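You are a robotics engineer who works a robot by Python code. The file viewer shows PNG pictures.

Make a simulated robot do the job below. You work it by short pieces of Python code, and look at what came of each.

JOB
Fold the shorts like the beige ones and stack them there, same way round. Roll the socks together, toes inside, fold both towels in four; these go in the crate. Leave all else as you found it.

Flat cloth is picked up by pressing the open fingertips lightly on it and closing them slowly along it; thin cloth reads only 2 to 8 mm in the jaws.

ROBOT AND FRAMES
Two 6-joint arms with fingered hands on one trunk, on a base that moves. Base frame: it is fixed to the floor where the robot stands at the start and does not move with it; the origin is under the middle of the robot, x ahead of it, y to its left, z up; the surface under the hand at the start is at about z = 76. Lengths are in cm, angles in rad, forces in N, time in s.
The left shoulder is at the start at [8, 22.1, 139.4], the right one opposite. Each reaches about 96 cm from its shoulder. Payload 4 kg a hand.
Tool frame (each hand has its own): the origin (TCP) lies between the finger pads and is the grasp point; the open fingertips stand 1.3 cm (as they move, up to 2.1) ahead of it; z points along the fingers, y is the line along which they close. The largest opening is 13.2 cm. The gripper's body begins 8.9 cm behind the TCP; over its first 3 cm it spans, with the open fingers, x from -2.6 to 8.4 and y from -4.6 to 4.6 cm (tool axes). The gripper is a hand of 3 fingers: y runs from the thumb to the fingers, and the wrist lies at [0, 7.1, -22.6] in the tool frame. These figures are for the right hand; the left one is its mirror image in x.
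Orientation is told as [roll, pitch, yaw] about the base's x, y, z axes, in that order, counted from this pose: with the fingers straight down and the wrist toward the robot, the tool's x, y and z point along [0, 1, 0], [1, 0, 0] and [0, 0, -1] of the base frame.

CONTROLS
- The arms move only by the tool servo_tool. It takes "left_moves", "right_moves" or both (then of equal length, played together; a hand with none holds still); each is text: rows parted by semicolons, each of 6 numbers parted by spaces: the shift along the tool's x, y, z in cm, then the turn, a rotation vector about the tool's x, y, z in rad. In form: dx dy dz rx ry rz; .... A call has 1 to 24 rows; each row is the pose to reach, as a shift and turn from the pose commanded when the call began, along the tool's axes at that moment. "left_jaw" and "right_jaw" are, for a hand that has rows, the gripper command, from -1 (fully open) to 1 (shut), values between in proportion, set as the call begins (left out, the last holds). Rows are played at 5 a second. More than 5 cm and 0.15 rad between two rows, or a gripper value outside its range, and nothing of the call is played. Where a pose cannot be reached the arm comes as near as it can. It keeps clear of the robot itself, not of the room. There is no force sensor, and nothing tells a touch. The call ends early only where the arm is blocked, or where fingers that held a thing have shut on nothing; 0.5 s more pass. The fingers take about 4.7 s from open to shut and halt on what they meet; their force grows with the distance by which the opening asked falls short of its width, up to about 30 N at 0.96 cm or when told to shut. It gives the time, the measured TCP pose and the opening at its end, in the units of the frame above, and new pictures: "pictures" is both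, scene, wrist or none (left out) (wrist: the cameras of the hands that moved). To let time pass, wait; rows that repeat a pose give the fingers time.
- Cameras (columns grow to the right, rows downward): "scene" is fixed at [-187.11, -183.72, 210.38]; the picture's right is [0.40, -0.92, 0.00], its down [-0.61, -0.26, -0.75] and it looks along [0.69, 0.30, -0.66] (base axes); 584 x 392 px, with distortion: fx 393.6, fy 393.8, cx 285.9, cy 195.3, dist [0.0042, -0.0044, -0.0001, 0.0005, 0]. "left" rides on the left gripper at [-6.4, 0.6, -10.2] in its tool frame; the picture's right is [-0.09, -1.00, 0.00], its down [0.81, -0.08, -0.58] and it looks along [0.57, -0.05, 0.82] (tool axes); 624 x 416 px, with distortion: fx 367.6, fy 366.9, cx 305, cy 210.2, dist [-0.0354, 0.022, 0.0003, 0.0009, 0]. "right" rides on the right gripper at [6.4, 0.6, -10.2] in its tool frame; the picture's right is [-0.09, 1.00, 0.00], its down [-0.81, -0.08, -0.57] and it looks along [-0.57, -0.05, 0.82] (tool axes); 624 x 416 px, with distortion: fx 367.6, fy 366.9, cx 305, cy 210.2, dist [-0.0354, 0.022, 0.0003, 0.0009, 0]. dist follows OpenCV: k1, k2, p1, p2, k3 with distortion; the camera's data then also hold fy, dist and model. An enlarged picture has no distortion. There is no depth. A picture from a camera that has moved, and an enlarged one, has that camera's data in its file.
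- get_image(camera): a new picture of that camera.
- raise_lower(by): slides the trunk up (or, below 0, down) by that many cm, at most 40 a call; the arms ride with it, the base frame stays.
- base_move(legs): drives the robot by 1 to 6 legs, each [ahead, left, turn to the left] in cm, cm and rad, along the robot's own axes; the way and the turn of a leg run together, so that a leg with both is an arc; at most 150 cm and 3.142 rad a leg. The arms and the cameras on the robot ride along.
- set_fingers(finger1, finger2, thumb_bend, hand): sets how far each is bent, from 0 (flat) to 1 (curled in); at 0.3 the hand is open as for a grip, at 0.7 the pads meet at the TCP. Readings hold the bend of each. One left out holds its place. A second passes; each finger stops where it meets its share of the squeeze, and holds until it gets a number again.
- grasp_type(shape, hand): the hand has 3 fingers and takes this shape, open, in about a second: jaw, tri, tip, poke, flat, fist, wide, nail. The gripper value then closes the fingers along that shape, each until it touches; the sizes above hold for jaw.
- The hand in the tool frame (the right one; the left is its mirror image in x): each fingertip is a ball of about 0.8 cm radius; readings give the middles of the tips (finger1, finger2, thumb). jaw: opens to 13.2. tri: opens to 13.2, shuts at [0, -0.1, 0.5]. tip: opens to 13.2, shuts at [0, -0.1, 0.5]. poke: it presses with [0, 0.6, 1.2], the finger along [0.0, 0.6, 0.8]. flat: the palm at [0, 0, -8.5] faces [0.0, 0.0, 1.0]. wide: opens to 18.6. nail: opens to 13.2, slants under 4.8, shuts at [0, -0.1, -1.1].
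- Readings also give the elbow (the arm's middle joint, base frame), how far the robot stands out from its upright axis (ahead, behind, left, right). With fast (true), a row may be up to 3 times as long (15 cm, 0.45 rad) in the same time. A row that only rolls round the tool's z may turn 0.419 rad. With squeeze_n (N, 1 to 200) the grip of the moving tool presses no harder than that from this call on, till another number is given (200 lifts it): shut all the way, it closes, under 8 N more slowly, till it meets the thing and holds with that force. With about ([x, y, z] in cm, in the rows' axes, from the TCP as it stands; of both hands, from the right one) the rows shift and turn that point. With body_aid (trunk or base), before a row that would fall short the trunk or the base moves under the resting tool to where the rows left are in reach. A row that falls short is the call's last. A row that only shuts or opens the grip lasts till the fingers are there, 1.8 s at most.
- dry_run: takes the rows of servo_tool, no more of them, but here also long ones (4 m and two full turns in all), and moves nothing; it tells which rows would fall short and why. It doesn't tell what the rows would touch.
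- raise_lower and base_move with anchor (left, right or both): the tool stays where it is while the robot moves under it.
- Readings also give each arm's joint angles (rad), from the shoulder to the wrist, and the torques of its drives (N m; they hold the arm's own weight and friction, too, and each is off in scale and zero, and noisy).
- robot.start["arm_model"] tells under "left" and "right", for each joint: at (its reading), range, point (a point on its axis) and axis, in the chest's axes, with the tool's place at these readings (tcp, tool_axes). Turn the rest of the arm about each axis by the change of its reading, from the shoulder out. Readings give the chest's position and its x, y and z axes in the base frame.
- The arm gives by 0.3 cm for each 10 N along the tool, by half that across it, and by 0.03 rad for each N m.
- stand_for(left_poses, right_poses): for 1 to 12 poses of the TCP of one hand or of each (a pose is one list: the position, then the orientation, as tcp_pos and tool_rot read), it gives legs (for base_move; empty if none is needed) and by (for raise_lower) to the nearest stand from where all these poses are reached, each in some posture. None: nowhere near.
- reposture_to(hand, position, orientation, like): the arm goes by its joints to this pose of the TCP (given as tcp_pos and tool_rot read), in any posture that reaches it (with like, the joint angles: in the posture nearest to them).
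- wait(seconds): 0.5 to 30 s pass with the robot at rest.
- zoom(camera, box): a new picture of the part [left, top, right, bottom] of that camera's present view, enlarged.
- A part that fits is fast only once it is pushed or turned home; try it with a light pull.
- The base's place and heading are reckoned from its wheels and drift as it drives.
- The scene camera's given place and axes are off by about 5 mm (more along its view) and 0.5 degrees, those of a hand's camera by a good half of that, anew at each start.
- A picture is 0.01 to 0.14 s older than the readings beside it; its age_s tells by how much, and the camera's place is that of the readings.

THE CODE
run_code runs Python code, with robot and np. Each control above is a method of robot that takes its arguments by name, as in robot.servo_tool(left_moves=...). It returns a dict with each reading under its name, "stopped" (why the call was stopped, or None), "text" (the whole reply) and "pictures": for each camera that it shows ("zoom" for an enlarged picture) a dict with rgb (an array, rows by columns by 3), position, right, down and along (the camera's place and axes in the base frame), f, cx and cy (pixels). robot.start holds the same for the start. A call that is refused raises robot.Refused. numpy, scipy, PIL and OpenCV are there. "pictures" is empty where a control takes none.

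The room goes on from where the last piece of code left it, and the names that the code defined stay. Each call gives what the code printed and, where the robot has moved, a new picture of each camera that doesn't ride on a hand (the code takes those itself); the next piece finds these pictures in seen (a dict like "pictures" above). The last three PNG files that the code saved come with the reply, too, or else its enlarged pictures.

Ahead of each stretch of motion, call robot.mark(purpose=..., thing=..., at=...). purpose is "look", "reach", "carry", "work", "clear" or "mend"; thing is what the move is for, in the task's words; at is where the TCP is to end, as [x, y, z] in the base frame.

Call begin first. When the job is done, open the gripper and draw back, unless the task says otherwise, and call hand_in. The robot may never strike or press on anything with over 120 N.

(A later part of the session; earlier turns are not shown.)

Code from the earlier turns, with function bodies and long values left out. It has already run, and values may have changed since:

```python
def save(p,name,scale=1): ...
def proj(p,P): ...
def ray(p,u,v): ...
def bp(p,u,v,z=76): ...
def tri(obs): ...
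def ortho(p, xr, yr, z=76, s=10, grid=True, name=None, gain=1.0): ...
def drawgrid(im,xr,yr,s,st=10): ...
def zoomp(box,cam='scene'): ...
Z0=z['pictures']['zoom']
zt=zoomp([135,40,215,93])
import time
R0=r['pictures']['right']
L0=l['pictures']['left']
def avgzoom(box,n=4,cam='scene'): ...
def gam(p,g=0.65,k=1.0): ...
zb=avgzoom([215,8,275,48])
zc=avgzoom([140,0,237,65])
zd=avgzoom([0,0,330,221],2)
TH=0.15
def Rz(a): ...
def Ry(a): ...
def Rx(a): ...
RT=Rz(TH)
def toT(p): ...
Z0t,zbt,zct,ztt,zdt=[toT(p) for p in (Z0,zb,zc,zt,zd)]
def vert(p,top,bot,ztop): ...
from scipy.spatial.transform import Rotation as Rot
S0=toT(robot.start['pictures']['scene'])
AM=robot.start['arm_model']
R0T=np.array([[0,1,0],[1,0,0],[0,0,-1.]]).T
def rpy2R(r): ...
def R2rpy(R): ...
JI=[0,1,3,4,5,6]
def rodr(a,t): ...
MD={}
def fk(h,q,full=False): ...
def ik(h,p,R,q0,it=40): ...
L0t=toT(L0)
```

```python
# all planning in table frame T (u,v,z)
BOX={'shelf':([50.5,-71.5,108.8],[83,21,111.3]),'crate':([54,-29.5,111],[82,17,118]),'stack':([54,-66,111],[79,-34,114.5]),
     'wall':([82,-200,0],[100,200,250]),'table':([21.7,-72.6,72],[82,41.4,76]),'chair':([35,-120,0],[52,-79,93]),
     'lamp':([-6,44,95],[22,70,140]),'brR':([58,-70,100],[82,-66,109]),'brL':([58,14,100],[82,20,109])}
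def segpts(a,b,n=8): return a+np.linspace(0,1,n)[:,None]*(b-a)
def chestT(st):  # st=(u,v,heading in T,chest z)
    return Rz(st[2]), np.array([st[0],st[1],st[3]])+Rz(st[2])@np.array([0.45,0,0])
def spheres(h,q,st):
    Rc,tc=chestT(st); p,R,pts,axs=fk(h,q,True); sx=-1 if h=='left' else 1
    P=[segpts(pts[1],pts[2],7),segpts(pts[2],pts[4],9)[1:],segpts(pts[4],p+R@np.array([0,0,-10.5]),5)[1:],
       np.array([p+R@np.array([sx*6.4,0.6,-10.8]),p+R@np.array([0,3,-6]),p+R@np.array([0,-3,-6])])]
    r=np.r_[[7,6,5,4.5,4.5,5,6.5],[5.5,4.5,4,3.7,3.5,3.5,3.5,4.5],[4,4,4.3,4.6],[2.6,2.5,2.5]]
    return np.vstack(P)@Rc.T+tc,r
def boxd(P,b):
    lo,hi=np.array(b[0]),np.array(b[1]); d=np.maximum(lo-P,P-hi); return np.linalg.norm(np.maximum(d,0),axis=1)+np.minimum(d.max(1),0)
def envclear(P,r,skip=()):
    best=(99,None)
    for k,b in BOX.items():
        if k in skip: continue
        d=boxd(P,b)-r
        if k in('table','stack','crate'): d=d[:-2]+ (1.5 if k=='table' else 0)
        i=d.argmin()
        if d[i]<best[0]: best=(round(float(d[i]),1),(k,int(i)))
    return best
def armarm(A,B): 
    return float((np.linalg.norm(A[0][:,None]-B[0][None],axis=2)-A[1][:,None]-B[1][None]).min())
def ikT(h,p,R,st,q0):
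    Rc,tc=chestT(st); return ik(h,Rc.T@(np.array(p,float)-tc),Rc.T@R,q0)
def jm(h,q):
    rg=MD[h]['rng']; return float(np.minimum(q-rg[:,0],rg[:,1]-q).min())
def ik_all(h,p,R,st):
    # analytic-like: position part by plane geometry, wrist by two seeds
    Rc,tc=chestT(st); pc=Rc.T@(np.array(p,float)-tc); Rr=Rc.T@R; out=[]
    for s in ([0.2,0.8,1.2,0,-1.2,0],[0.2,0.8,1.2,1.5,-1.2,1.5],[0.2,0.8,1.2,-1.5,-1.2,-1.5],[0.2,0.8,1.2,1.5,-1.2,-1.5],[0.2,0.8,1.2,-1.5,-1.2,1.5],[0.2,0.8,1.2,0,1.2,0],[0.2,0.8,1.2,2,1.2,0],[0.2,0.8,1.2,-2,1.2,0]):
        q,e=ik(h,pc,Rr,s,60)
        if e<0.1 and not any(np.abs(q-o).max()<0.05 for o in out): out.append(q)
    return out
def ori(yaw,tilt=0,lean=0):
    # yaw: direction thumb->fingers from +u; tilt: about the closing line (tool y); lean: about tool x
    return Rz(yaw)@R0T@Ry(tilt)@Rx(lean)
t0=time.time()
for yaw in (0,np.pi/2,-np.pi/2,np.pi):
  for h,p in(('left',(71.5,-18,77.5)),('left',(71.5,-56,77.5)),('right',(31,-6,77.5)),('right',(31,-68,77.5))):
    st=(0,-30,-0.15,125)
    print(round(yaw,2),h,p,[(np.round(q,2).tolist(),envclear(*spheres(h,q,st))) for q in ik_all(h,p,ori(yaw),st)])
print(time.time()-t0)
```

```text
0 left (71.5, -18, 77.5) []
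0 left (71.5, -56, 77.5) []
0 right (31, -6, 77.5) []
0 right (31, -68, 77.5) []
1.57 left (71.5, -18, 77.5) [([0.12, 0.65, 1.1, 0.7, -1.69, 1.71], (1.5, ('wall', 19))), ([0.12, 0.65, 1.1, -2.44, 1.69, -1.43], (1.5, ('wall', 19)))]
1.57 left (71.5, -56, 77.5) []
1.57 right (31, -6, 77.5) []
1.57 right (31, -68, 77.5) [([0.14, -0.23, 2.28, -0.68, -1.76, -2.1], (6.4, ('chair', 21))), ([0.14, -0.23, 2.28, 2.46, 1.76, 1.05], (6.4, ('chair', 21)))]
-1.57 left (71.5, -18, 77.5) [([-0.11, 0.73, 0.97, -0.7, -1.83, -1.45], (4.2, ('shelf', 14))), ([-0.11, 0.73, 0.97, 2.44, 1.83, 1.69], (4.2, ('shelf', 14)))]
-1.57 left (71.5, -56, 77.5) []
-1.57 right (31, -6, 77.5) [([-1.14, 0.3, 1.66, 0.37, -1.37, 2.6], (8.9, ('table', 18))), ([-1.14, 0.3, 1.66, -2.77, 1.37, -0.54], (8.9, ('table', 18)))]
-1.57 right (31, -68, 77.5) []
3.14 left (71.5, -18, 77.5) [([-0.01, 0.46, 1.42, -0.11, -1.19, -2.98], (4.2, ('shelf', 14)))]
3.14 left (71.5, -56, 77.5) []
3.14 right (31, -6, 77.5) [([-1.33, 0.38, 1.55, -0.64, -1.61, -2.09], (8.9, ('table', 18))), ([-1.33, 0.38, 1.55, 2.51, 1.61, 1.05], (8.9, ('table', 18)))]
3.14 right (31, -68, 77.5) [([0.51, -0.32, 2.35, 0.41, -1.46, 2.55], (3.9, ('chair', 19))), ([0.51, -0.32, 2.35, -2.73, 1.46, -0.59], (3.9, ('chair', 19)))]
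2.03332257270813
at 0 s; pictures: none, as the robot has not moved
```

```python
def wrap(a): return (a+np.pi)%(2*np.pi)-np.pi
def cross(a,b): return np.array([a[1]*b[2]-a[2]*b[1],a[2]*b[0]-a[0]*b[2],a[0]*b[1]-a[1]*b[0]])
def ang(w,a,b):
    a=a-w*(w@a); b=b-w*(w@b); return np.arctan2(w@cross(a,b),a@b)
for h,m in MD.items():
    m['wt']=m['R'].T@(m['pt'][4]-m['tcp'])
    m['a']=m['pt'][2]-m['pt'][1]; m['b']=m['pt'][4]-m['pt'][2]
def aik(h,p,R):
    m=MD[h]; ax=m['ax']; W=p+R@m['wt']; S=m['pt'][1]; d=W-S; D=np.linalg.norm(d)
    la=np.linalg.norm(m['a']); lb=np.linalg.norm(m['b'])
    c=(D*D-la*la-lb*lb)/(2*la*lb)
    if abs(c)>1: return []
    t3=np.arccos(c)-ang(ax[2],m['a'],m['b'])
    w1=m['a']+rodr(ax[2],t3)@m['b']
    t1=ang(ax[0],m['a']+m['b'],d); R1=rodr(ax[0],t1)
    t2=ang(ax[1],w1,R1.T@d)
    Rr=(R1@rodr(ax[1],t2+t3)).T@R@m['R'].T
    w4,w5,w6=ax[3],ax[4],ax[5]; tg=Rr@w6
    al=w4@tg; be=w5@w6; c45=w4@w5
    A=(al-c45*be)/(1-c45**2); B=(be-c45*al)/(1-c45**2); n=cross(w4,w5)
    g2=(1-A*A-B*B-2*A*B*c45)/(n@n); out=[]
    if g2<0: g2=0
    for sg in(1,-1):
        zz=A*w4+B*w5+sg*np.sqrt(g2)*n
        t5=ang(w5,w6,zz); t4=ang(w4,zz,tg)
        R6=(rodr(w4,t4)@rodr(w5,t5)).T@Rr; t6=ang(w6,w5,R6@w5)
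        out.append(wrap(m['at']+np.array([t1,t2,t3,t4,t5,t6])))
    return out
def aikT(h,p,R,st):
    Rc,tc=chestT(st); return aik(h,Rc.T@(np.array(p,float)-tc),Rc.T@R)
print(aikT('left',(71.5,-18,77.5),ori(np.pi/2),(0,-30,-0.15,125)))
def follow(h,poses,st,branch=-1):
    qs=[]
    for i,(p,R) in enumerate(poses):
        s=aikT(h,p,R,st[i] if isinstance(st,list) else st)
        if not s: return None
        if not qs: q=[x for x in s if np.sign(x[4])==branch]; q=q[0] if q else s[0]
        else:
            q=min(s,key=lambda x:np.abs(wrap(x-qs[-1])).sum()); q=qs[-1]+wrap(q-qs[-1])
        qs.append(q)
    return qs
def evalpaths(paths,st,verbose=False):
    SP={};res={}
    sc=99
    for h,poses in paths.items():
        qs=follow(h,poses,st)
        if qs is None: return -50 if not verbose else (h,'unreachable')
        SP[h]=[spheres(h,q,st[i] if isinstance(st,list) else st) for i,q in enumerate(qs)]
        j=min(jm(h,q) for q in qs); e=min((envclear(*s) for s in SP[h]),key=lambda x:x[0]); sg=min(abs(q[4]) for q in qs)
        res[h]=dict(jm=round(j,2),env=e,sing=round(sg,2),q0=np.round(qs[0],2).tolist(),q1=np.round(qs[-1],2).tolist())
        sc=min(sc,j*25,e[0],sg*15)
    if len(SP)==2:
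        aa=min(armarm(a,b) for a,b in zip(SP['left'],SP['right'])); res['armarm']=round(aa,1); sc=min(sc,aa-1)
    return res if verbose else sc
def foldpaths(x,wh,yw,yh):
    hh='right' if wh=='left' else 'left'
    W=[];H=[]
    for s in np.linspace(0,1,6):
        a=s*np.pi; 
        W.append((np.array([71.5,-37.5+19*np.cos(a),77.5+7*np.sin(a)]),ori(yw+x[4]+x[5]*s,-np.sign(yw)*x[6])))
        H.append((np.array([31,-37.5+30*np.cos(a),77.5+14*np.sin(a)]),ori(yh+x[7]+x[8]*s,-np.sign(yh)*x[9])))
    return {wh:W,hh:H}
print(ori(np.pi/2,-0.5)[:,2],ori(-np.pi/2,0.5)[:,2])
```

```text
[array([ 0.1242859 ,  0.65387002,  1.09546411,  0.70403561, -1.6928803 ,
        1.7073122 ]), array([ 0.1242859 ,  0.65387002,  1.09546411, -2.43764859,  1.69280521,
       -1.43439518])]
[ 4.79425539e-01 -2.93563476e-17 -8.77582562e-01] [ 4.79425539e-01  2.93563476e-17 -8.77582562e-01]
at 0 s; pictures: none, as the robot has not moved
```

```python
from scipy.optimize import differential_evolution
import os; print(os.cpu_count())
t0=time.time()
for wh in('left','right'):
  for yw,yh in[(np.pi/2,np.pi/2),(np.pi/2,-np.pi/2),(-np.pi/2,np.pi/2),(-np.pi/2,-np.pi/2)]:
    f=lambda x:-evalpaths(foldpaths(x,wh,yw,yh),tuple(x[:4]))
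    bd=[(-18,3),(-50,0),(-0.7,0.5),(112,145),(-.3,.3),(-.3,.3),(0,0.7),(-.3,.3),(-.3,.3),(-0.2,0.7)]
    o=differential_evolution(f,bd,maxiter=12,popsize=6,seed=1,polish=False)
    print(wh,round(yw,1),round(yh,1),round(-o.fun,1),np.round(o.x,2).tolist(),round(time.time()-t0))
```

```text
2
left 1.6 1.6 -1.9 [-0.84, -39.03, -0.47, 126.29, -0.18, -0.13, 0.22, 0.27, 0.05, 0.69] 3
left 1.6 -1.6 -3.2 [-14.12, -34.98, -0.53, 112.26, 0.07, 0.13, 0.66, -0.19, -0.23, 0.05] 7
left -1.6 1.6 -2.8 [2.69, -30.69, -0.49, 124.36, 0.04, -0.28, 0.28, 0.22, 0.1, 0.7] 9
left -1.6 -1.6 -3.7 [0.57, -47.03, -0.1, 120.75, -0.14, 0.06, 0.67, 0.13, -0.22, 0.06] 12
right 1.6 1.6 -2.7 [-0.39, -26.51, 0.09, 122.08, 0.29, 0.08, 0.6, 0.22, -0.1, -0.03] 15
right 1.6 -1.6 -4.7 [-13.57, -35.98, 0.48, 113.48, 0.22, 0.22, 0.6, -0.22, -0.12, 0.58] 17
right -1.6 1.6 -2.4 [-0.15, -37.21, 0.42, 126.64, 0.09, -0.2, 0.1, 0.04, -0.23, 0.64] 21
right -1.6 -1.6 -2.3 [-4.01, -42.97, 0.5, 129.11, 0.07, -0.2, 0.12, -0.16, 0.11, 0.61] 23
at 0 s; pictures: none, as the robot has not moved
```

```python
def foldpaths(x,wh,yw,yh):
    hh='right' if wh=='left' else 'left'
    W=[];H=[]
    for s in np.linspace(0,1,6):
        a=s*np.pi; 
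        W.append((np.array([71,-37.5+18.5*np.cos(a),77.5+8*np.sin(a)]),ori(yw+x[4]*(1-s)+x[5]*s,-np.sign(yw)*(x[6]*(1-s)+x[10]*s),np.sign(yw)*x[12]*s)))
        H.append((np.array([31,-37.5+30*np.cos(a),77.5+14*np.sin(a)]),ori(yh+x[7]*(1-s)+x[8]*s,-np.sign(yh)*(x[9]*(1-s)+x[11]*s),np.sign(yh)*x[13]*s)))
    return {wh:W,hh:H}
def cma(f,bd,x0=None,n=30,it=25,seed=0,sig=0.3):
    rs=np.random.RandomState(seed); bd=np.array(bd,float); lo,w=bd[:,0],bd[:,1]-bd[:,0]
    m=np.full(len(bd),0.5) if x0 is None else (np.array(x0)-lo)/w; C=np.eye(len(bd))*sig**2; best=(1e9,None)
    for k in range(it):
        X=np.clip(rs.multivariate_normal(m,C,n),0,1); F=np.array([f(lo+w*x) for x in X]); i=F.argsort()[:n//4]
        if F[i[0]]<best[0]: best=(F[i[0]],lo+w*X[i[0]])
        wt=np.log(len(i)+.5)-np.log(np.arange(1,len(i)+1)); wt/=wt.sum()
        D=X[i]-m; C=0.75*C+0.25*(D.T*wt)@D; m=m+wt@D
    return best
t0=time.time(); RES={}
for wh in('left','right'):
  for yw,yh in[(np.pi/2,np.pi/2),(np.pi/2,-np.pi/2),(-np.pi/2,np.pi/2),(-np.pi/2,-np.pi/2)]:
    f=lambda x:-evalpaths(foldpaths(x,wh,yw,yh),tuple(x[:4]))
    bd=[(-18,5),(-50,0),(-0.8,0.8),(112,145),(-.4,.4),(-.4,.4),(0,0.7),(-.4,.4),(-.4,.4),(-0.2,0.7),(0,.8),(-.2,.8),(-.5,.5),(-.5,.5)]
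    o=cma(f,bd,n=32,it=45); RES[wh,yw>0,yh>0]=o
    print(wh,round(yw,1),round(yh,1),round(-o[0],1),np.round(o[1],2).tolist(),round(time.time()-t0)); print('    ',evalpaths(foldpaths(o[1],wh,yw,yh),tuple(o[1][:4]),True))
```

```text
left 1.6 1.6 3.9 [2.42, 0.0, -0.8, 128.2, -0.4, 0.04, 0.7, 0.2, 0.38, 0.65, 0.8, -0.2, 0.5, 0.5] 9
     {'left': {'jm': 0.37, 'env': (3.9, ('shelf', 14)), 'sing': np.float64(0.31), 'q0': [0.38, 0.05, 1.74, 0.75, -1.2, 1.26], 'q1': [-0.15, 0.8, 0.4, 1.89, -0.31, 0.32]}, 'right': {'jm': 0.21, 'env': (5.5, ('table', 19)), 'sing': np.float64(0.77), 'q0': [-1.44, -0.21, 2.03, -0.89, -1.59, -1.01], 'q1': [-0.11, 0.21, 1.5, -0.83, -0.77, -2.46]}, 'armarm': 5.2}
left 1.6 -1.6 1.9 [5.0, -15.92, -0.79, 143.98, -0.36, 0.22, 0.56, 0.24, -0.39, 0.68, 0.78, 0.66, 0.33, -0.39] 18
     {'left': {'jm': 0.37, 'env': (2.0, ('shelf', 12)), 'sing': np.float64(0.24), 'q0': [0.73, -0.02, 1.41, 0.88, -1.26, 0.83], 'q1': [-0.15, 0.54, 0.41, -0.04, 0.24, 2.32]}, 'right': {'jm': 0.1, 'env': (6.0, ('table', 18)), 'sing': np.float64(0.59), 'q0': [-1.48, -0.15, 1.49, 0.72, -0.59, 1.31], 'q1': [0.32, 0.32, 0.82, 1.05, -1.76, 0.29]}, 'armarm': 2.9}
left -1.6 1.6 -1.0 [-3.37, -23.52, -0.8, 125.97, 0.32, -0.28, 0.24, -0.01, 0.2, 0.65, 0.6, 0.78, -0.23, -0.19] 27
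     {'left': {'jm': -0.04, 'env': (-1.0, ('shelf', 14)), 'sing': np.float64(1.69), 'q0': [0.54, 0.39, 1.48, -0.78, -1.99, -1.19], 'q1': [-0.12, 0.85, 0.54, -1.01, -1.69, -0.59]}, 'right': {'jm': 0.02, 'env': (4.1, ('table', 19)), 'sing': np.float64(0.98), 'q0': [-1.76, 0.45, 1.27, -0.92, -1.94, -0.61], 'q1': [-0.1, -0.04, 1.89, 0.21, -0.98, -2.29]}, 'armarm': 0.0}
left -1.6 -1.6 0.9 [-7.17, -46.12, -0.21, 113.95, -0.4, 0.03, 0.61, 0.35, -0.25, -0.15, 0.8, 0.38, 0.47, -0.48] 36
     {'left': {'jm': 0.42, 'env': (1.0, ('table', 6)), 'sing': np.float64(1.28), 'q0': [0.32, 0.45, 1.64, -0.37, -1.28, -1.9], 'q1': [-0.29, 0.54, 1.43, -0.59, -1.39, -1.01]}, 'right': {'jm': 0.06, 'env': (3.6, ('chair', 19)), 'sing': np.float64(1.38), 'q0': [-1.16, 1.09, 0.59, 0.65, -1.38, 2.2], 'q1': [0.27, -0.16, 2.35, 1.31, -1.84, 1.74]}, 'armarm': 1.9}
right 1.6 1.6 -0.1 [1.37, -31.11, 0.52, 135.12, -0.3, 0.1, 0.6, 0.14, -0.36, 0.7, 0.03, 0.78, 0.5, -0.44] 46
     {'right': {'jm': 0.02, 'env': (-0.1, ('shelf', 14)), 'sing': np.float64(1.56), 'q0': [-0.21, 0.55, 0.86, -0.8, -1.81, -0.34], 'q1': [0.38, 0.34, 1.12, -1.2, -1.56, -1.43]}, 'left': {'jm': 0.05, 'env': (5.2, ('table', 18)), 'sing': np.float64(0.55), 'q0': [-0.24, -0.51, 2.02, 0.9, -1.12, 0.92], 'q1': [-1.8, 0.81, 0.32, -0.81, -0.55, 2.95]}, 'armarm': 1.0}
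right 1.6 -1.6 2.7 [4.43, -48.5, 0.68, 142.03, 0.39, -0.19, 0.7, 0.22, -0.4, 0.7, 0.75, 0.8, 0.5, 0.46] 55
     {'right': {'jm': 0.16, 'env': (2.7, ('shelf', 11)), 'sing': np.float64(1.27), 'q0': [-0.27, 0.52, 0.64, -1.01, -1.27, -0.37], 'q1': [0.14, 0.33, 0.78, -1.11, -1.85, -0.19]}, 'left': {'jm': 0.17, 'env': (2.7, ('table', 19)), 'sing': np.float64(0.8), 'q0': [-0.3, -0.35, 1.71, -0.89, -0.8, -1.01], 'q1': [-1.68, 0.02, 1.34, -0.8, -0.96, -0.53]}, 'armarm': 3.8}
right -1.6 1.6 -1.7 [-18.0, -36.5, 0.8, 115.47, 0.4, -0.24, 0.7, -0.23, 0.37, 0.21, 0.73, 0.8, 0.46, 0.02] 65
     {'right': {'jm': 0.51, 'env': (1.4, ('shelf', 14)), 'sing': np.float64(1.25), 'q0': [0.54, 0.63, 1.27, 0.8, -1.38, 1.22], 'q1': [0.85, 0.48, 1.52, 0.11, -1.25, 1.68]}, 'left': {'jm': -0.06, 'env': (5.7, ('table', 18)), 'sing': np.float64(0.72), 'q0': [-0.53, 0.66, 1.36, 0.82, -2.07, 1.38], 'q1': [-1.69, 0.88, 0.76, -0.49, -0.72, 2.73]}, 'armarm': -0.7}
right -1.6 -1.6 0.6 [-1.64, -47.27, 0.8, 145.0, 0.4, -0.4, 0.64, -0.32, 0.12, 0.7, 0.49, 0.8, -0.22, 0.32] 75
     {'right': {'jm': 0.7, 'env': (0.7, ('shelf', 12)), 'sing': np.float64(0.72), 'q0': [0.24, 0.43, 0.74, 1.01, -0.72, 0.86], 'q1': [0.97, 0.06, 1.26, 1.05, -0.95, 1.06]}, 'left': {'jm': 0.04, 'env': (4.0, ('table', 19)), 'sing': np.float64(0.37), 'q0': [-0.25, -0.12, 1.42, -0.11, -0.37, -2.1], 'q1': [-1.83, 0.57, 0.43, -0.91, -1.27, 0.15]}, 'armarm': 1.6}
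at 0 s; pictures: none, as the robot has not moved
```

```python
def startpaths(x):
    W=[(np.array([71,-19.5,77.5]),ori(x[4],x[5])),(np.array([71,-19.5,80]),ori(x[4],x[5]))]
    H=[(np.array([31,-7.5,77.5]),ori(x[6],x[7])),(np.array([31,-7.5,81]),ori(x[6],x[7]))]
    return {'left':W,'right':H}
t0=time.time()
for yw in (np.pi/2,np.pi,-np.pi/2):
  for yh in (0,np.pi/2,np.pi,-np.pi/2):
    f=lambda x:-min(evalpaths(startpaths(x),tuple(x[:4])),4)+0.02*np.hypot(x[0],x[1])+1.5*abs(x[2]+0.15)+abs(x[5])+abs(x[7])+abs(x[4]-yw)+abs(x[6]-yh)
    bd=[(-8,5),(-25,15),(-0.8,0.3),(112,150),(yw-.4,yw+.4),(-.3,.3),(yh-.4,yh+.4),(-.3,.3)]
    o=cma(f,bd,n=28,it=30)
    print(round(yw,1),round(yh,1),round(-o[0],1),np.round(o[1],2).tolist(),round(time.time()-t0)); print('    ',evalpaths(startpaths(o[1]),tuple(o[1][:4]),True))
```

```text
1.6 0 1.3 [4.12, -12.15, -0.16, 137.03, 1.57, -0.3, -0.35, 0.28] 2
     {'left': {'jm': 0.89, 'env': (2.5, ('shelf', 10)), 'sing': np.float64(1.05), 'q0': [-0.25, 0.43, 1.09, 0.62, -1.05, 1.68], 'q1': [-0.25, 0.42, 1.18, 0.59, -1.12, 1.73]}, 'right': {'jm': 0.1, 'env': (8.5, ('table', 18)), 'sing': np.float64(1.83), 'q0': [-0.79, -0.14, 1.81, 0.74, -1.83, 1.02], 'q1': [-0.79, -0.13, 1.91, 0.76, -1.91, 1.09]}, 'armarm': 3.5}
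1.6 1.6 1.5 [3.26, 5.02, -0.18, 128.87, 1.58, -0.29, 1.97, -0.3] 4
     {'left': {'jm': 0.79, 'env': (2.7, ('shelf', 10)), 'sing': np.float64(0.95), 'q0': [-0.47, 0.73, 0.82, 0.47, -0.95, 1.97], 'q1': [-0.47, 0.72, 0.91, 0.45, -1.02, 2.01]}, 'right': {'jm': 0.13, 'env': (8.4, ('table', 18)), 'sing': np.float64(1.8), 'q0': [-0.96, -0.46, 2.3, -0.77, -1.8, -1.28], 'q1': [-0.96, -0.43, 2.39, -0.79, -1.88, -1.37]}, 'armarm': 8.2}
1.6 3.1 2.3 [0.58, 1.77, -0.15, 126.6, 1.57, -0.3, 3.12, 0.0] 6
     {'left': {'jm': 0.79, 'env': (2.7, ('shelf', 14)), 'sing': np.float64(1.02), 'q0': [-0.43, 0.76, 0.83, 0.51, -1.02, 1.91], 'q1': [-0.43, 0.76, 0.91, 0.49, -1.09, 1.95]}, 'right': {'jm': 0.15, 'env': (8.9, ('table', 18)), 'sing': np.float64(1.4), 'q0': [-0.8, -0.36, 2.33, -0.41, -1.4, -2.53], 'q1': [-0.79, -0.32, 2.41, -0.4, -1.51, -2.58]}, 'armarm': 6.4}
1.6 -1.6 2.4 [-1.09, 0.65, -0.15, 126.15, 1.58, -0.3, -1.57, -0.01] 8
     {'left': {'jm': 0.73, 'env': (2.7, ('shelf', 14)), 'sing': np.float64(1.01), 'q0': [-0.41, 0.8, 0.77, 0.52, -1.01, 1.87], 'q1': [-0.41, 0.79, 0.86, 0.5, -1.08, 1.92]}, 'right': {'jm': 0.17, 'env': (8.9, ('table', 18)), 'sing': np.float64(1.75), 'q0': [-0.42, -0.2, 2.22, 0.68, -1.75, 2.08], 'q1': [-0.42, -0.16, 2.29, 0.7, -1.84, 2.15]}, 'armarm': 6.6}
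3.1 0 1.4 [5.0, -10.81, -0.15, 136.87, 3.15, 0.28, -0.39, 0.28] 9
     {'left': {'jm': 0.47, 'env': (2.6, ('shelf', 10)), 'sing': np.float64(0.8), 'q0': [-0.3, 0.42, 1.11, -0.14, -0.8, -2.52], 'q1': [-0.3, 0.41, 1.2, -0.13, -0.88, -2.53]}, 'right': {'jm': 0.12, 'env': (8.5, ('table', 18)), 'sing': np.float64(1.81), 'q0': [-0.76, -0.19, 1.87, 0.74, -1.81, 1.04], 'q1': [-0.76, -0.19, 1.96, 0.76, -1.89, 1.12]}, 'armarm': 3.7}
3.1 1.6 1.5 [3.2, 9.38, -0.24, 126.47, 3.13, 0.3, 1.9, -0.25] 11
     {'left': {'jm': 0.76, 'env': (2.7, ('shelf', 14)), 'sing': np.float64(0.89), 'q0': [-0.48, 0.78, 0.79, -0.32, -0.89, -2.21], 'q1': [-0.48, 0.77, 0.88, -0.3, -0.96, -2.24]}, 'right': {'jm': 0.11, 'env': (8.6, ('table', 18)), 'sing': np.float64(1.81), 'q0': [-0.81, -0.44, 2.37, -0.76, -1.81, -1.47], 'q1': [-0.81, -0.4, 2.45, -0.78, -1.9, -1.56]}, 'armarm': 8.2}
3.1 3.1 2.3 [3.38, -1.02, -0.17, 131.5, 3.14, 0.3, 3.14, -0.01] 13
     {'left': {'jm': 0.62, 'env': (2.7, ('shelf', 14)), 'sing': np.float64(0.85), 'q0': [-0.42, 0.6, 0.97, -0.22, -0.85, -2.36], 'q1': [-0.42, 0.59, 1.05, -0.21, -0.93, -2.39]}, 'right': {'jm': 0.26, 'env': (8.9, ('table', 18)), 'sing': np.float64(1.32), 'q0': [-0.96, -0.4, 2.21, -0.49, -1.32, -2.34], 'q1': [-0.96, -0.38, 2.3, -0.48, -1.41, -2.39]}, 'armarm': 6.1}
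3.1 -1.6 2.3 [2.09, -0.22, -0.15, 126.51, 3.14, 0.3, -1.58, 0.04] 15
     {'left': {'jm': 0.59, 'env': (2.7, ('shelf', 14)), 'sing': np.float64(0.95), 'q0': [-0.43, 0.66, 1.01, -0.2, -0.95, -2.4], 'q1': [-0.43, 0.66, 1.08, -0.19, -1.02, -2.42]}, 'right': {'jm': 0.19, 'env': (8.9, ('table', 18)), 'sing': np.float64(1.64), 'q0': [-0.51, -0.32, 2.3, 0.63, -1.64, 2.09], 'q1': [-0.51, -0.28, 2.38, 0.64, -1.74, 2.16]}, 'armarm': 5.3}
-1.6 0 -0.5 [5.0, -7.98, -0.18, 136.26, -1.97, 0.3, -0.4, 0.28] 17
     {'left': {'jm': 0.51, 'env': (1.1, ('shelf', 10)), 'sing': np.float64(1.43), 'q0': [-0.49, 0.6, 0.84, -0.76, -1.43, -1.08], 'q1': [-0.49, 0.58, 0.95, -0.75, -1.49, -1.14]}, 'right': {'jm': 0.06, 'env': (8.5, ('table', 18)), 'sing': np.float64(1.88), 'q0': [-0.71, -0.22, 1.91, 0.74, -1.88, 0.99], 'q1': [-0.71, -0.21, 2.0, 0.77, -1.95, 1.06]}, 'armarm': 2.2}
-1.6 1.6 0.8 [-3.07, -25.0, -0.64, 137.6, -1.55, 0.3, 1.68, -0.2] 19
     {'left': {'jm': 0.41, 'env': (2.7, ('shelf', 14)), 'sing': np.float64(1.55), 'q0': [0.34, 0.34, 1.21, -0.75, -1.55, -1.12], 'q1': [0.34, 0.33, 1.3, -0.75, -1.6, -1.17]}, 'right': {'jm': 0.12, 'env': (8.7, ('table', 18)), 'sing': np.float64(1.78), 'q0': [-1.56, 0.65, 0.72, -0.6, -1.78, -0.68], 'q1': [-1.56, 0.61, 0.89, -0.62, -1.89, -0.76]}, 'armarm': 3.7}
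-1.6 3.1 1.9 [3.73, 1.15, -0.3, 124.08, -1.62, 0.28, 3.14, -0.03] 20
     {'left': {'jm': 0.1, 'env': (2.6, ('shelf', 9)), 'sing': np.float64(1.84), 'q0': [-0.49, 0.88, 0.69, -0.7, -1.84, -0.84], 'q1': [-0.49, 0.87, 0.78, -0.72, -1.9, -0.89]}, 'right': {'jm': 0.11, 'env': (8.9, ('table', 18)), 'sing': np.float64(1.46), 'q0': [-0.94, -0.33, 2.38, -0.38, -1.46, -2.56], 'q1': [-0.94, -0.28, 2.46, -0.38, -1.58, -2.6]}, 'armarm': 4.0}
-1.6 -1.6 1.8 [4.64, 1.87, -0.26, 124.77, -1.77, 0.3, -1.63, 0.08] 22
     {'left': {'jm': 0.19, 'env': (2.7, ('shelf', 14)), 'sing': np.float64(1.76), 'q0': [-0.54, 0.82, 0.77, -0.73, -1.76, -0.94], 'q1': [-0.54, 0.82, 0.85, -0.75, -1.82, -1.0]}, 'right': {'jm': 0.11, 'env': (8.9, ('table', 18)), 'sing': np.float64(1.65), 'q0': [-0.58, -0.35, 2.38, 0.62, -1.65, 2.08], 'q1': [-0.58, -0.3, 2.45, 0.63, -1.75, 2.16]}, 'armarm': 3.7}
at 0 s; pictures: none, as the robot has not moved
```

```python
from scipy.spatial.transform import Slerp
def lerp(A,B,n):
    sl=Slerp([0,1],Rot.from_matrix([A[1],B[1]]))
    return [((1-s)*np.array(A[0],float)+s*np.array(B[0],float),sl(s).as_matrix()) for s in np.linspace(0,1,n)]
def V(*a): return np.array(a,float)
def fold2(x,yw,yh):
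    uA,vA,z,dv,du=x[:5]; A=(uA,vA,-0.15,z); B=(uA+du,vA-dv,-0.15,z)
    # orientation: Rx(flip) Ry(-fwd) * yaw
    O=lambda y,f,fl: Rx(fl)@Ry(-f)@ori(y)
    W=[(V(71,-22,77.5),O(yw,x[5],0)),(V(71,-37.5+dv/2,77.5+x[15]),O(yw,x[6],x[7]))]
    W+=[(W[1][0]+V(du,-dv,0),W[1][1]),(V(71,-53,79),O(yw,x[8],x[9]))]
    H=[(V(31,-10,77.5),O(yh,x[10],0)),(V(31,-37.5+dv/2,90),O(yh,x[11],x[12]))]
    H+=[(H[1][0]+V(du,-dv,0),H[1][1]),(V(31,-65,79),O(yh,x[13],x[14]))]
    P={h:lerp(K[0],K[1],3)+lerp(K[2],K[3],3) for h,K in(('left',W),('right',H))}
    return P,[A]*3+[B]*3
t0=time.time()
for yw in (np.pi/2,np.pi,-np.pi/2):
  for yh in (np.pi,-np.pi/2):
    f=lambda x:-min(evalpaths(*fold2(x,yw,yh)),3.5)+0.05*np.hypot(x[0],x[1])+2*abs(x[5])+2*abs(x[10])-1.5*x[9]-1.5*x[14]-0.3*x[15]
    bd=[(-4,4),(-15,3),(116,140),(20,28),(-1,1),(0,.3),(0,.9),(-.3,.6),(0,.9),(0,1),(-.2,.3),(-.3,.8),(-.3,.6),(-.3,.8),(0,1),(4,9)]
    o=cma(f,bd,n=32,it=40)
    print(round(yw,1),round(yh,1),round(-o[0],1),np.round(o[1],2).tolist(),round(time.time()-t0)); print('    ',evalpaths(*fold2(o[1],yw,yh),True))
```

```text
1.6 3.1 4.1 [-3.94, -14.89, 117.15, 27.03, 0.66, 0.0, 0.74, -0.16, 0.87, 1.0, 0.03, 0.15, -0.14, -0.25, 0.99, 8.97] 11
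     {'left': {'jm': 0.51, 'env': (1.9, ('shelf', 14)), 'sing': np.float64(1.18), 'q0': [-0.16, 0.94, 0.79, 0.66, -1.5, 1.92], 'q1': [-0.57, 0.67, 1.08, -0.46, -1.32, 1.63]}, 'right': {'jm': -0.03, 'env': (-0.7, ('chair', 17)), 'sing': np.float64(1.75), 'q0': [-1.04, 0.1, 2.18, -0.55, -1.75, -2.5], 'q1': [0.46, -0.04, 2.08, 1.13, -1.87, -3.03]}, 'armarm': 2.2}
1.6 -1.6 7.4 [-3.94, -12.03, 123.15, 27.94, -0.91, 0.1, 0.82, -0.26, 0.74, 0.73, -0.04, 0.1, 0.58, 0.78, 0.93, 8.91] 21
     {'left': {'jm': 0.69, 'env': (3.1, ('wall', 19)), 'sing': np.float64(0.88), 'q0': [-0.22, 0.89, 0.72, 0.64, -1.3, 1.82], 'q1': [-0.53, 0.77, 0.83, -0.28, -1.11, 1.81]}, 'right': {'jm': 0.13, 'env': (4.3, ('table', 18)), 'sing': np.float64(1.71), 'q0': [-0.67, 0.02, 2.09, 0.62, -1.71, 2.33], 'q1': [0.75, -0.37, 1.93, 1.77, -1.88, 1.19]}, 'armarm': 4.1}
3.1 3.1 3.0 [-3.85, -11.54, 117.69, 28.0, 0.41, 0.0, 0.84, 0.12, 0.89, 1.0, 0.24, 0.11, -0.15, -0.3, 0.97, 9.0] 32
     {'left': {'jm': 0.39, 'env': (3.5, ('table', 18)), 'sing': np.float64(0.77), 'q0': [-0.35, 0.83, 0.98, -0.34, -1.2, -2.62], 'q1': [-0.64, 0.6, 0.92, -1.62, -0.78, -2.5]}, 'right': {'jm': -0.06, 'env': (-1.4, ('chair', 16)), 'sing': np.float64(1.55), 'q0': [-1.09, -0.08, 2.3, -0.71, -1.55, -2.44], 'q1': [0.49, 0.02, 2.02, 1.13, -1.94, -3.07]}, 'armarm': -0.6}
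3.1 -1.6 6.1 [3.55, -14.13, 137.16, 27.84, -0.87, 0.12, 0.71, -0.2, 0.64, 0.58, 0.23, 0.02, 0.57, 0.64, 0.34, 9.0] 40
     {'left': {'jm': 0.38, 'env': (3.7, ('shelf', 10)), 'sing': np.float64(0.65), 'q0': [-0.4, 0.48, 1.01, -0.55, -0.83, -2.35], 'q1': [-0.66, 0.66, 0.41, -1.71, -0.92, -1.69]}, 'right': {'jm': 0.15, 'env': (7.8, ('table', 18)), 'sing': np.float64(1.01), 'q0': [-1.0, -0.31, 1.96, 0.35, -1.01, 2.25], 'q1': [0.75, -0.56, 1.96, 1.12, -1.86, 0.6]}, 'armarm': 4.7}
-1.6 3.1 1.0 [-3.39, -13.58, 117.56, 27.91, -0.33, 0.19, 0.21, -0.19, 0.69, 0.32, 0.0, 0.14, -0.16, -0.25, 0.89, 5.02] 48
     {'left': {'jm': 0.1, 'env': (-1.2, ('shelf', 14)), 'sing': np.float64(1.74), 'q0': [-0.4, 1.07, 0.51, -0.69, -1.79, -1.04], 'q1': [-0.58, 0.91, 0.64, -1.19, -1.74, -0.78]}, 'right': {'jm': -0.05, 'env': (-0.5, ('chair', 16)), 'sing': np.float64(1.76), 'q0': [-1.02, 0.07, 2.21, -0.52, -1.76, -2.51], 'q1': [0.43, -0.03, 2.12, 1.05, -1.88, -3.05]}, 'armarm': 0.0}
-1.6 -1.6 3.8 [-0.58, -10.83, 116.53, 27.44, 0.05, 0.09, 0.71, -0.16, 0.77, 0.52, -0.04, 0.13, 0.6, 0.76, 0.99, 8.74] 56
     {'left': {'jm': 0.06, 'env': (0.0, ('shelf', 14)), 'sing': np.float64(1.8), 'q0': [-0.44, 1.17, 0.34, -0.63, -1.83, -1.02], 'q1': [-0.69, 1.01, 0.37, -1.35, -1.8, -0.68]}, 'right': {'jm': -0.01, 'env': (4.0, ('table', 18)), 'sing': np.float64(1.88), 'q0': [-0.7, 0.03, 2.3, 0.64, -1.88, 2.47], 'q1': [0.94, -0.38, 2.11, 1.92, -2.02, 1.47]}, 'armarm': 0.7}
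at 0 s; pictures: none, as the robot has not moved
```

```python
from scipy.spatial.transform import RotationSpline
from scipy.interpolate import PchipInterpolator, CubicSpline
LAST=robot.start; CMD={}; LOG=[]
OFF=np.zeros(3); DTH=0.0   # odometry correction: true T = Rz(DTH)@(RT.T@base)+OFF
def b2T(p): return Rz(DTH)@RT.T@np.array(p,float)+OFF
def T2b(p): return RT@Rz(DTH).T@(np.array(p,float)-OFF)
def toT(p):
    q=dict(p); q['position']=b2T(p['position'])
    for k in('right','down','along'): q[k]=Rz(DTH)@RT.T@np.array(p[k],float)
    return q
def meas(h): return b2T(LAST[h+'_tcp_pos']), Rz(DTH)@RT.T@rpy2R(LAST[h+'_tool_rot'])
def stand():
    c=b2T(LAST['chest position']); ax=Rz(DTH)@RT.T@np.array(LAST['chest axes'][0]); hd=np.arctan2(ax[1],ax[0])
    return (c[0]-0.4*np.cos(hd),c[1]-0.4*np.sin(hd),hd,c[2])
def qnow(h): return np.array(LAST[h+'_joint angles'])[JI]
def sync():
    for h in('left','right'): CMD[h]=meas(h)
sync()
def O(y,f=0,fl=0): return Rx(fl)@Ry(-f)@ori(y)
def mkpath(keys,step=3.5,rstep=0.12,ease=True,nmin=1,ts=None):
    # keys: {hand:[(p,R),...]} without the start; common timeline
    F={};need=0
    for h,K in keys.items():
        K=[CMD[h]]+[(np.array(p,float),R) for p,R in K]
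        P=np.array([k[0] for k in K]); Rs=Rot.from_matrix([k[1] for k in K])
        if ts is not None: t=np.array([0]+list(ts),float)
        else:
            d=np.maximum(np.linalg.norm(np.diff(P,axis=0),axis=1)/step,(Rs[1:]*Rs[:-1].inv()).magnitude()/rstep)+1e-3
            t=np.r_[0,np.cumsum(d)]
        t/=t[-1]; F[h]=(PchipInterpolator(t,P),Slerp(t,Rs))
    n=nmin
    while True:
        s=np.linspace(0,1,n+1)
        if ease and n>3: s=0.6*s+0.4*(0.5-0.5*np.cos(np.pi*s))
        s=np.clip(s,0,1); ok=True; out={}
        for h,(fp,fr) in F.items():
            P=fp(s); Rs=fr(s)
            if np.linalg.norm(np.diff(P,axis=0),axis=1).max()>step*1.2 or (Rs[1:]*Rs[:-1].inv()).magnitude().max()>min(0.145,rstep*1.2): ok=False;break
            out[h]=list(zip(P[1:],Rs.as_matrix()[1:]))
        if ok: return out
        n+=1
def check(paths,st=None,skip=(),quiet=False):
    st=st or stand(); n=len(next(iter(paths.values()))); SP={}; rep={}
    for h in('left','right'):
        q=qnow(h); qs=[]
        for p,R in paths.get(h,[CMD[h]]*n):
            s=aikT(h,p,R,st)
            if not s: print(h,'UNREACHABLE',len(qs),np.round(p,1)); return False
            x=min(s,key=lambda x:np.abs(wrap(x-q)).sum()); q=q+wrap(x-q); qs.append(q)
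        SP[h]=[spheres(h,q,st) for q in qs]
        if h in paths:
            J=[jm(h,q) for q in qs]; E=[envclear(*s,skip=skip) for s in SP[h]]; ie=int(np.argmin([e[0] for e in E]))
            rep[h]=f"jm {min(J):.2f}@{int(np.argmin(J))} env {E[ie]}@{ie} dq {np.abs(np.diff([qnow(h)]+qs,axis=0)).max():.2f} qend {np.round(qs[-1],2).tolist()}"
    A=[armarm(a,b) for a,b in zip(SP['left'],SP['right'])]
    print('n',n,rep,'armarm %.1f@%d'%(min(A),np.argmin(A))); return True
def rowstr(ref,poses):
    return '; '.join(' '.join('%.4f'%x for x in np.r_[ref[1].T@(p-ref[0]),Rot.from_matrix(ref[1].T@R).as_rotvec()]) for p,R in poses)
def show():
    for h in('left','right'):
        p,R=meas(h); e=p-CMD[h][0]; er=Rot.from_matrix(R@CMD[h][1].T).as_rotvec()
        print(h,np.round(p,2),'err',np.round(e,2),np.round(er,3),'gap',LAST[h+'_finger_gap'],'tipsZ',np.round(tips(h)[:,2]-0.8,2))
    print('stand',np.round(stand(),3),'t',LAST['clock'],'stopped',LAST['stopped'])
def tips(h):
    p,R=meas(h); return np.array(LAST[h+'_fingertips'])@R.T+p
def run(paths,jaw={},pics=None,quiet=False,**kw):
    global LAST
    n=len(next(iter(paths.values()))); nc=int(np.ceil(n/24)); sz=int(np.ceil(n/nc))
    for i in range(0,n,sz):
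        a=dict(kw)
        for h,ps in paths.items():
            a[h+'_moves']=rowstr(CMD[h],ps[i:i+sz])
            if h in jaw and i==0: a[h+'_jaw']=float(jaw[h])
        if pics and i+sz>=n: a['pictures']=pics
        LAST=robot.servo_tool(**a); LOG.append(LAST['text'])
        for h,ps in paths.items(): CMD[h]=ps[i:i+sz][-1]
        if LAST['stopped']:
            print('STOPPED',LAST['text']); show(); sync(); return False
    if not quiet: show()
    return True
def dry(paths):
    n=len(next(iter(paths.values()))); idx=sorted(set(np.linspace(0,n-1,min(n,24)).astype(int)))
    print(robot.dry_run(**{h+'_moves':rowstr(CMD[h],[ps[i] for i in idx]) for h,ps in paths.items()})['text'])
def mark(purpose,thing,p): robot.mark(purpose=purpose,thing=thing,at=[round(float(x),1) for x in T2b(p)])
def cam(h): return toT(robot.get_image(camera=h)['pictures'][h])
PI=np.pi
P=mkpath({'left':[(V(47,44,92),O(0.3,0.25)),(V(42,26,101),O(0.95,0.5)),(V(42,10,103),O(PI/2,0.65))],
          'right':[(V(35,-55,91),O(-0.6,0.3)),(V(35,-26,101),O(-PI/2,0.5))]})
check(P); dry(P)
```

```text
n 18 {'left': "jm -0.60@7 env (6.5, ('shelf', 19))@11 dq 0.30 qend [-0.06, -0.44, 2.64, 0.57, -1.46, 1.69]", 'right': "jm -0.56@9 env (5.9, ('shelf', 14))@0 dq 0.24 qend [0.33, -0.29, 2.54, 0.93, -1.98, 1.42]"} armarm 25.7@17
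left hand would fall short: row 1, 2, 3, 4, 5, 6, 7, 8, 9, 10, 11, 12, 13, 14, 15, 16, 17, 18 (row 1: joint 5 at its end (1 is at the shoulder); short by 1.8 cm and 0.052 rad; the last pose is in reach with the trunk moved by 5.0 cm; with body_aid the robot looks for a place from which the rows are in reach)
right hand would fall short: row 1, 2, 3, 4, 5, 6, 7, 8, 9, 10, 11, 12, 13, 14, 15, 16, 17, 18 (row 1: joint 5 at its end (1 is at the shoulder); short by 1.4 cm and 0.052 rad; another posture of the arm reaches the last pose; with body_aid the robot looks for a place from which the rows are in reach)
left fingertips at the last pose, as now bent (base frame): [[40.1, 23.6, 103.4], [38.2, 23.4, 101.9], [41.3, 8.8, 102.7]]
right fingertips at the last pose, as now bent (base frame): [[40.8, -27.6, 101.2], [38.7, -27.9, 100.1], [37.4, -13.0, 100.7]]
at 0 s; pictures: scene
```

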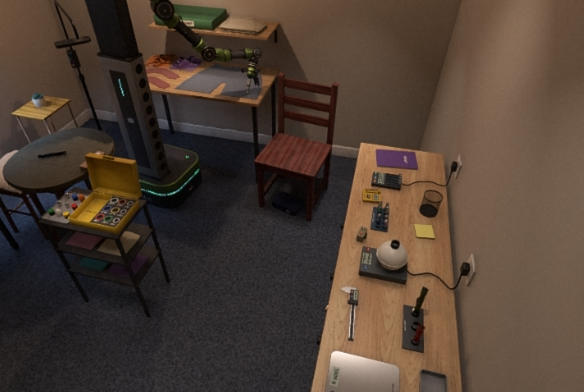

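```python
def pathcost(h,poses,st,q0,other=None,cl=3.0,skip=(),jmin=0.12):
    q=q0; c=0; j0=min(jm(h,q0),jmin)
    for i,(p,R) in enumerate(poses):
        s=aikT(h,p,R,st)
        if not s: c+=30; continue
        x=min(s,key=lambda x:np.abs(wrap(x-q)).sum()); dq=wrap(x-q); q=q+dq
        c+=0.6*np.sum(dq**2)+60*max(0,min(jmin,j0+0.04*(i+1))-jm(h,q))
        S=spheres(h,q,st); c+=2*max(0,cl-envclear(*S,skip=skip)[0])
        if other is not None: c+=2*max(0,cl+1-armarm(S,other[min(i,len(other)-1)] if isinstance(other,list) else other))
    return c
def bez(A,B,x,n=10):
    # cubic detour: offsets x[:6], x[6:12] (position, rotvec) on the straight way
    out=[]; L=lerp(A,B,n+1)
    for s,(p,R) in zip(np.linspace(0,1,n+1),L):
        d=3*s*(1-s)**2*x[:6]+3*s*s*(1-s)*x[6:12]
        out.append((p+d[:3],Rot.from_rotvec(d[3:]).as_matrix()@R))
    return out[1:]
def plan(h,B,A=None,st=None,q0=None,other='auto',zmin=None,cl=3.0,it=25,skip=(),n=12,extra=None):
    A=A or CMD[h]; st=st or stand(); q0=qnow(h) if q0 is None else q0
    if isinstance(other,str):
        o='left' if h=='right' else 'right'; other=spheres(o,qnow(o),st)
    def f(x):
        ps=bez(A,B,x,n); P=np.array([A[0]]+[p for p,R in ps])
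        c=pathcost(h,ps,st,q0,other,cl,skip)+0.05*np.linalg.norm(np.diff(P,axis=0),axis=1).sum()+0.3*(np.abs(x[3:6]).sum()+np.abs(x[9:]).sum())+0.01*(np.abs(x[:3]).sum()+np.abs(x[6:9]).sum())
        if zmin is not None: c+=np.maximum(0,zmin-P[2:-2,2]).sum()
        if extra: c+=extra(ps)
        return c
    o=cma(f,([(-25,25)]*3+[(-1.2,1.2)]*3)*2,n=24,it=it,sig=0.12)
    x=o[1] if o[0]<f(np.zeros(12))-0.05 else np.zeros(12)
    return bez(A,B,x,n)
yw,yh=PI/2,-PI/2
f=lambda x:-2*min(evalpaths(*fold2(x,yw,yh)),3.5)+0.05*np.hypot(x[0],x[1])+3*abs(x[5])+3*abs(x[10])-1.0*x[9]-1.0*x[14]-0.3*x[15]-0.05*x[2]
bd=[(-3,4),(-15,3),(116,140),(20,28),(-1,1),(0,.3),(0,.9),(-.3,.6),(0,.9),(0,1),(-.2,.3),(-.3,.8),(-.3,.6),(-.3,.8),(0,1),(4,8)]
o=cma(f,bd,n=40,it=60); XF=o[1]
print(np.round(XF,2).tolist(),evalpaths(*fold2(XF,yw,yh),True))
```

```text
[0.9, -12.82, 131.44, 28.0, -0.62, 0.18, 0.7, -0.27, 0.88, 1.0, 0.0, 0.07, 0.5, 0.78, 0.36, 7.99] {'left': {'jm': 0.61, 'env': (3.5, ('shelf', 9)), 'sing': np.float64(0.84), 'q0': [-0.24, 0.63, 0.94, 0.62, -1.19, 1.78], 'q1': [-0.63, 0.68, 0.65, -0.58, -0.98, 1.91]}, 'right': {'jm': 0.14, 'env': (6.9, ('table', 18)), 'sing': np.float64(1.42), 'q0': [-0.79, -0.16, 2.02, 0.55, -1.42, 2.25], 'q1': [0.78, -0.57, 2.07, 1.24, -1.87, 0.65]}, 'armarm': 5.1}
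at 0 s; pictures: none, as the robot has not moved
```

```python
def jawv(g): return float(np.clip(1-2*g/13.2,-1,1))
KL=plan('left',(V(44,7,94),O(PI/2,0.65)),zmin=83); KR=plan('right',(V(36,-27,94),O(-PI/2,0.5)),zmin=80.5)
P=mkpath({'left':KL,'right':KR}); check(P); dry(P)
for h in P: print(np.round([p for p,R in P[h]][::2],1).tolist())
```

```text
n 20 {'left': "jm 0.02@0 env (5.7, ('shelf', 19))@19 dq 0.16 qend [-0.18, -0.47, 2.37, 0.52, -1.15, 1.64]", 'right': "jm 0.01@0 env (6.7, ('shelf', 14))@0 dq 0.15 qend [0.34, -0.35, 2.35, 0.87, -1.84, 1.21]"} armarm 23.9@19
left hand would fall short: row 16, 17 (row 16: the arm would meet the robot's body; short by 2.2 cm and 0.07 rad; another posture of the arm reaches the last pose; with body_aid the robot looks for a place from which the rows are in reach)
left fingertips at the last pose, as now bent (base frame): [[42.5, 21.0, 94.4], [40.6, 20.7, 92.9], [43.7, 6.1, 93.7]]
right fingertips at the last pose, as now bent (base frame): [[41.9, -28.4, 94.2], [39.8, -28.7, 93.1], [38.6, -13.9, 93.7]]
[[53.2, 51.8, 80.5], [54.6, 51.0, 81.6], [55.7, 49.3, 83.0], [55.6, 45.5, 84.5], [53.5, 39.6, 85.8], [50.7, 33.1, 87.0], [48.0, 26.6, 88.2], [45.9, 20.2, 89.7], [44.5, 14.1, 91.4], [44.1, 9.0, 93.2]]
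[[35.0, -64.6, 80.2], [35.5, -63.0, 80.6], [36.1, -60.7, 81.1], [37.0, -57.3, 82.1], [37.9, -52.4, 83.8], [38.5, -46.9, 85.9], [38.6, -41.8, 88.1], [38.2, -37.1, 90.0], [37.6, -32.8, 91.8], [36.6, -28.8, 93.3]]
at 0 s; pictures: scene
```

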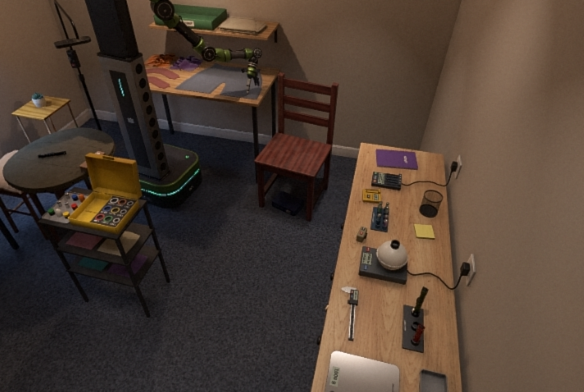

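```python
def poseq(h,q,st=None):
    Rc,tc=chestT(st or stand()); p,R=fk(h,np.array(q,float)); return Rc@p+tc,Rc@R
import re
for q1 in(-1.4,-1.0,-0.6,-0.3,0,0.3,0.7):
    ps=[poseq('left',[q1,q2,1.9,0,-0.9,1.0]) for q2 in np.arange(0.5,-0.95,-0.1)]
    pre=[poseq('left',[a,0.6,1.4,-0.3,-1.3,0.2]) for a in (0.7,q1)]
    t=robot.dry_run(left_moves=rowstr(CMD['left'],pre+ps))['text']
    m=re.search(r'row (\d+): (.*?);',t)
    if m:
        k=int(m.group(1))-3; q2=0.5-0.1*k; print(q1,round(q2,2),m.group(2),np.round(fk('left',[q1,q2,1.9,0,-0.9,1.0],True)[2][[2,4]],1).tolist())
    else: print(q1,t[:80])
```

```text
-1.4 0.6 joint 3 at its end (1 is at the shoulder) [[11.8, -1.9, -28.8], [15.8, -25.0, -3.6]]
-1.0 every row is in reach
left fingertips at the last pose, as now bent (base frame)
-0.6 every row is in reach
left fingertips at the last pose, as now bent (base frame)
-0.3 every row is in reach
left fingertips at the last pose, as now bent (base frame)
0 every row is in reach
left fingertips at the last pose, as now bent (base frame)
0.3 -0.5 the arm would meet the robot's body [[-6.3, 17.8, -34.7], [25.3, 27.5, -44.2]]
0.7 -0.5 the arm would meet the robot's body [[-3.5, 12.7, -34.7], [21.8, 33.9, -44.2]]
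at 0 s; pictures: scene
```

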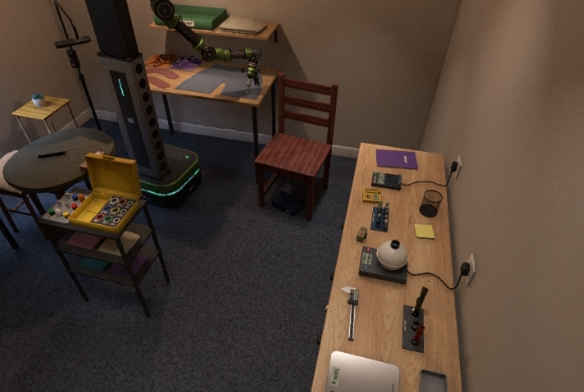

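```python
def jm(h,q):
    rg=MD[h]['rng']; j=float(np.minimum(q-rg[:,0],rg[:,1]-q).min())
    if q[1]<0.1:
        m=MD[h]; e=m['pt'][1]+rodr(m['ax'][0],q[0]-m['at'][0])@rodr(m['ax'][1],q[1]-m['at'][1])@m['a']
        d=boxd(e[None],([-25,-10,-100],[-8,10,0]))[0]; j=min(j,(d-8.3)*0.08)
    return j
f=lambda x:-2*min(evalpaths(*fold2(x,yw,yh)),3.5)+0.05*np.hypot(x[0],x[1])+3*abs(x[5])+3*abs(x[10])-1.0*x[9]-1.0*x[14]-0.3*x[15]-0.05*x[2]
for sd in(0,1):
    o=cma(f,bd,n=40,it=60,seed=sd); XF=o[1]
    print(o[0],np.round(XF,2).tolist(),evalpaths(*fold2(XF,yw,yh),True))
```

```text
-15.666726853563521 [0.58, -14.63, 134.66, 28.0, 0.96, 0.29, 0.74, -0.29, 0.83, 1.0, 0.0, 0.78, 0.29, 0.17, 0.15, 8.0] {'left': {'jm': 0.52, 'env': (3.5, ('shelf', 10)), 'sing': np.float64(0.76), 'q0': [-0.23, 0.54, 0.98, 0.63, -1.07, 1.66], 'q1': [-0.62, 0.68, 0.55, -0.6, -0.93, 1.99]}, 'right': {'jm': np.float64(0.14), 'env': (6.3, ('chair', 15)), 'sing': np.float64(0.77), 'q0': [-0.83, -0.14, 1.91, 0.54, -1.32, 2.23], 'q1': [0.28, -0.41, 2.12, 0.87, -1.86, 1.29]}, 'armarm': 4.5}
-15.58485464196498 [-1.37, -12.44, 128.51, 27.86, -0.93, 0.16, 0.86, -0.12, 0.81, 0.82, -0.0, 0.24, 0.52, 0.36, 0.09, 7.96] {'left': {'jm': 0.73, 'env': (3.6, ('shelf', 14)), 'sing': np.float64(0.78), 'q0': [-0.23, 0.72, 0.87, 0.63, -1.22, 1.79], 'q1': [-0.57, 0.69, 0.77, -0.4, -1.0, 1.85]}, 'right': {'jm': 0.14, 'env': (8.9, ('table', 18)), 'sing': np.float64(1.52), 'q0': [-0.74, -0.1, 2.05, 0.57, -1.52, 2.26], 'q1': [0.32, -0.38, 2.27, 0.9, -1.86, 1.27]}, 'armarm': 4.6}
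at 0 s; pictures: none, as the robot has not moved
```

```python
KL=plan('left',(V(46,3,95),O(PI/2,0.6)),zmin=86,it=35); KR=plan('right',(V(39,-27,95),O(-PI/2,0.55)),zmin=81,it=35)
P=mkpath({'left':KL,'right':KR}); check(P)
def dryok(paths):
    n=len(next(iter(paths.values()))); idx=sorted(set(np.linspace(0,n-1,min(n,24)).astype(int)))
    t=robot.dry_run(**{h+'_moves':rowstr(CMD[h],[ps[i] for i in idx]) for h,ps in paths.items()})['text']
    if 'fall short' in t: print(t.split('left fingertips')[0].split('right fingertips')[0]); return False
    return True
for h in P: print(np.round([p for p,R in P[h]][::2],1).tolist())
if dryok(P):
    mark('reach','shorts',P['left'][-1][0])
    run(P,jaw={'left':jawv(8),'right':jawv(5.5)},pics='wrist')
    L1=toT(LAST['pictures']['left']); R1=toT(LAST['pictures']['right'])
    save(L1,'l.png',2); save(R1,'r.png',2); print(LAST['text'])
```

```text
n 22 {'left': "jm 0.02@0 env (2.9, ('shelf', 19))@21 dq 0.21 qend [-0.3, -0.32, 2.33, 0.43, -1.22, 1.82]", 'right': "jm 0.01@0 env (6.9, ('shelf', 14))@0 dq 0.17 qend [0.31, -0.3, 2.33, 0.88, -1.79, 1.23]"} armarm 19.9@21
[[53.2, 51.9, 80.8], [54.4, 51.0, 82.7], [55.6, 48.9, 85.1], [56.1, 43.9, 88.0], [55.1, 36.4, 90.2], [53.1, 28.4, 91.5], [50.8, 20.6, 92.3], [48.6, 13.8, 92.9], [47.1, 8.8, 93.4], [46.1, 5.4, 94.0], [46.0, 3.5, 94.7]]
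[[35.0, -64.7, 80.2], [35.4, -63.5, 80.4], [36.1, -61.8, 80.8], [37.0, -59.3, 81.5], [38.1, -55.8, 82.7], [39.3, -51.6, 84.4], [40.2, -47.1, 86.3], [40.8, -42.5, 88.4], [40.8, -37.5, 90.7], [40.3, -32.6, 92.8], [39.5, -28.6, 94.4]]
left [45.92  3.   95.03] err [-0.08  0.    0.03] [-0.     0.001  0.   ] gap 8.14 tipsZ [94.46 93.02 93.84]
right [ 38.9  -27.01  95.08] err [-0.1  -0.01  0.08] [-0.002 -0.     0.002] gap 5.51 tipsZ [94.51 93.28 93.93]
stand [-2.8000e-01  2.2000e-02 -1.5000e-01  1.3939e+02] t 5.8 stopped None
clock: 5.8
left_tcp_pos: [44.96, 9.83, 95.03]
left_tool_rot: [-0.599, 0.0, 1.721]
left_finger_gap: 8.14
left_shape: jaw
left_bend: [0.46, 0.46, 0.45]
left_fingertips: [[-1.27, 4.75, 0.59], [1.18, 4.77, 0.66], [0.0, -4.88, 0.47]]
left_joint angles: [-0.298, -0.321, 0.0, 2.332, 0.428, -1.227, 1.819]
left_joint torques: [0.39, 3.09, -0.02, 8.15, 0.45, 0.72, -0.24]
left_elbow: [0.1, 24.5, 102.6]
right_tcp_pos: [42.5, -20.89, 95.08]
right_tool_rot: [0.55, -0.002, -1.419]
right_finger_gap: 5.51
right_shape: jaw
right_bend: [0.53, 0.53, 0.53]
right_fingertips: [[1.27, 3.65, 0.52], [-1.16, 3.56, 0.47], [-0.01, -3.74, 0.4]]
right_joint angles: [0.307, -0.297, 0.0, 2.332, 0.883, -1.798, 1.227]
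right_joint torques: [-0.05, 3.5, -0.32, 5.82, 0.43, 0.41, -0.16]
right_elbow: [1.0, -19.9, 102.4]
left joints allow a turn about the tool's z of: [1.047, -0.873]
right joints allow a turn about the tool's z of: [0.349, -0.349]
trunk travel left (down, up): [-64.7, 19.3]
robot x, y, heading: [-0.13, 0.06, 0.002]
stands out: [47.0, 29.0, 31.0, 36.0]
chest position: [0.12, -0.02, 139.39]
chest axes: [[1.0, 0.0, -0.0009], [0.0, 1.0, 0.0001], [0.0009, -0.0001, 1.0]]
at 6 s; pictures: scene, l.png, r.png
```

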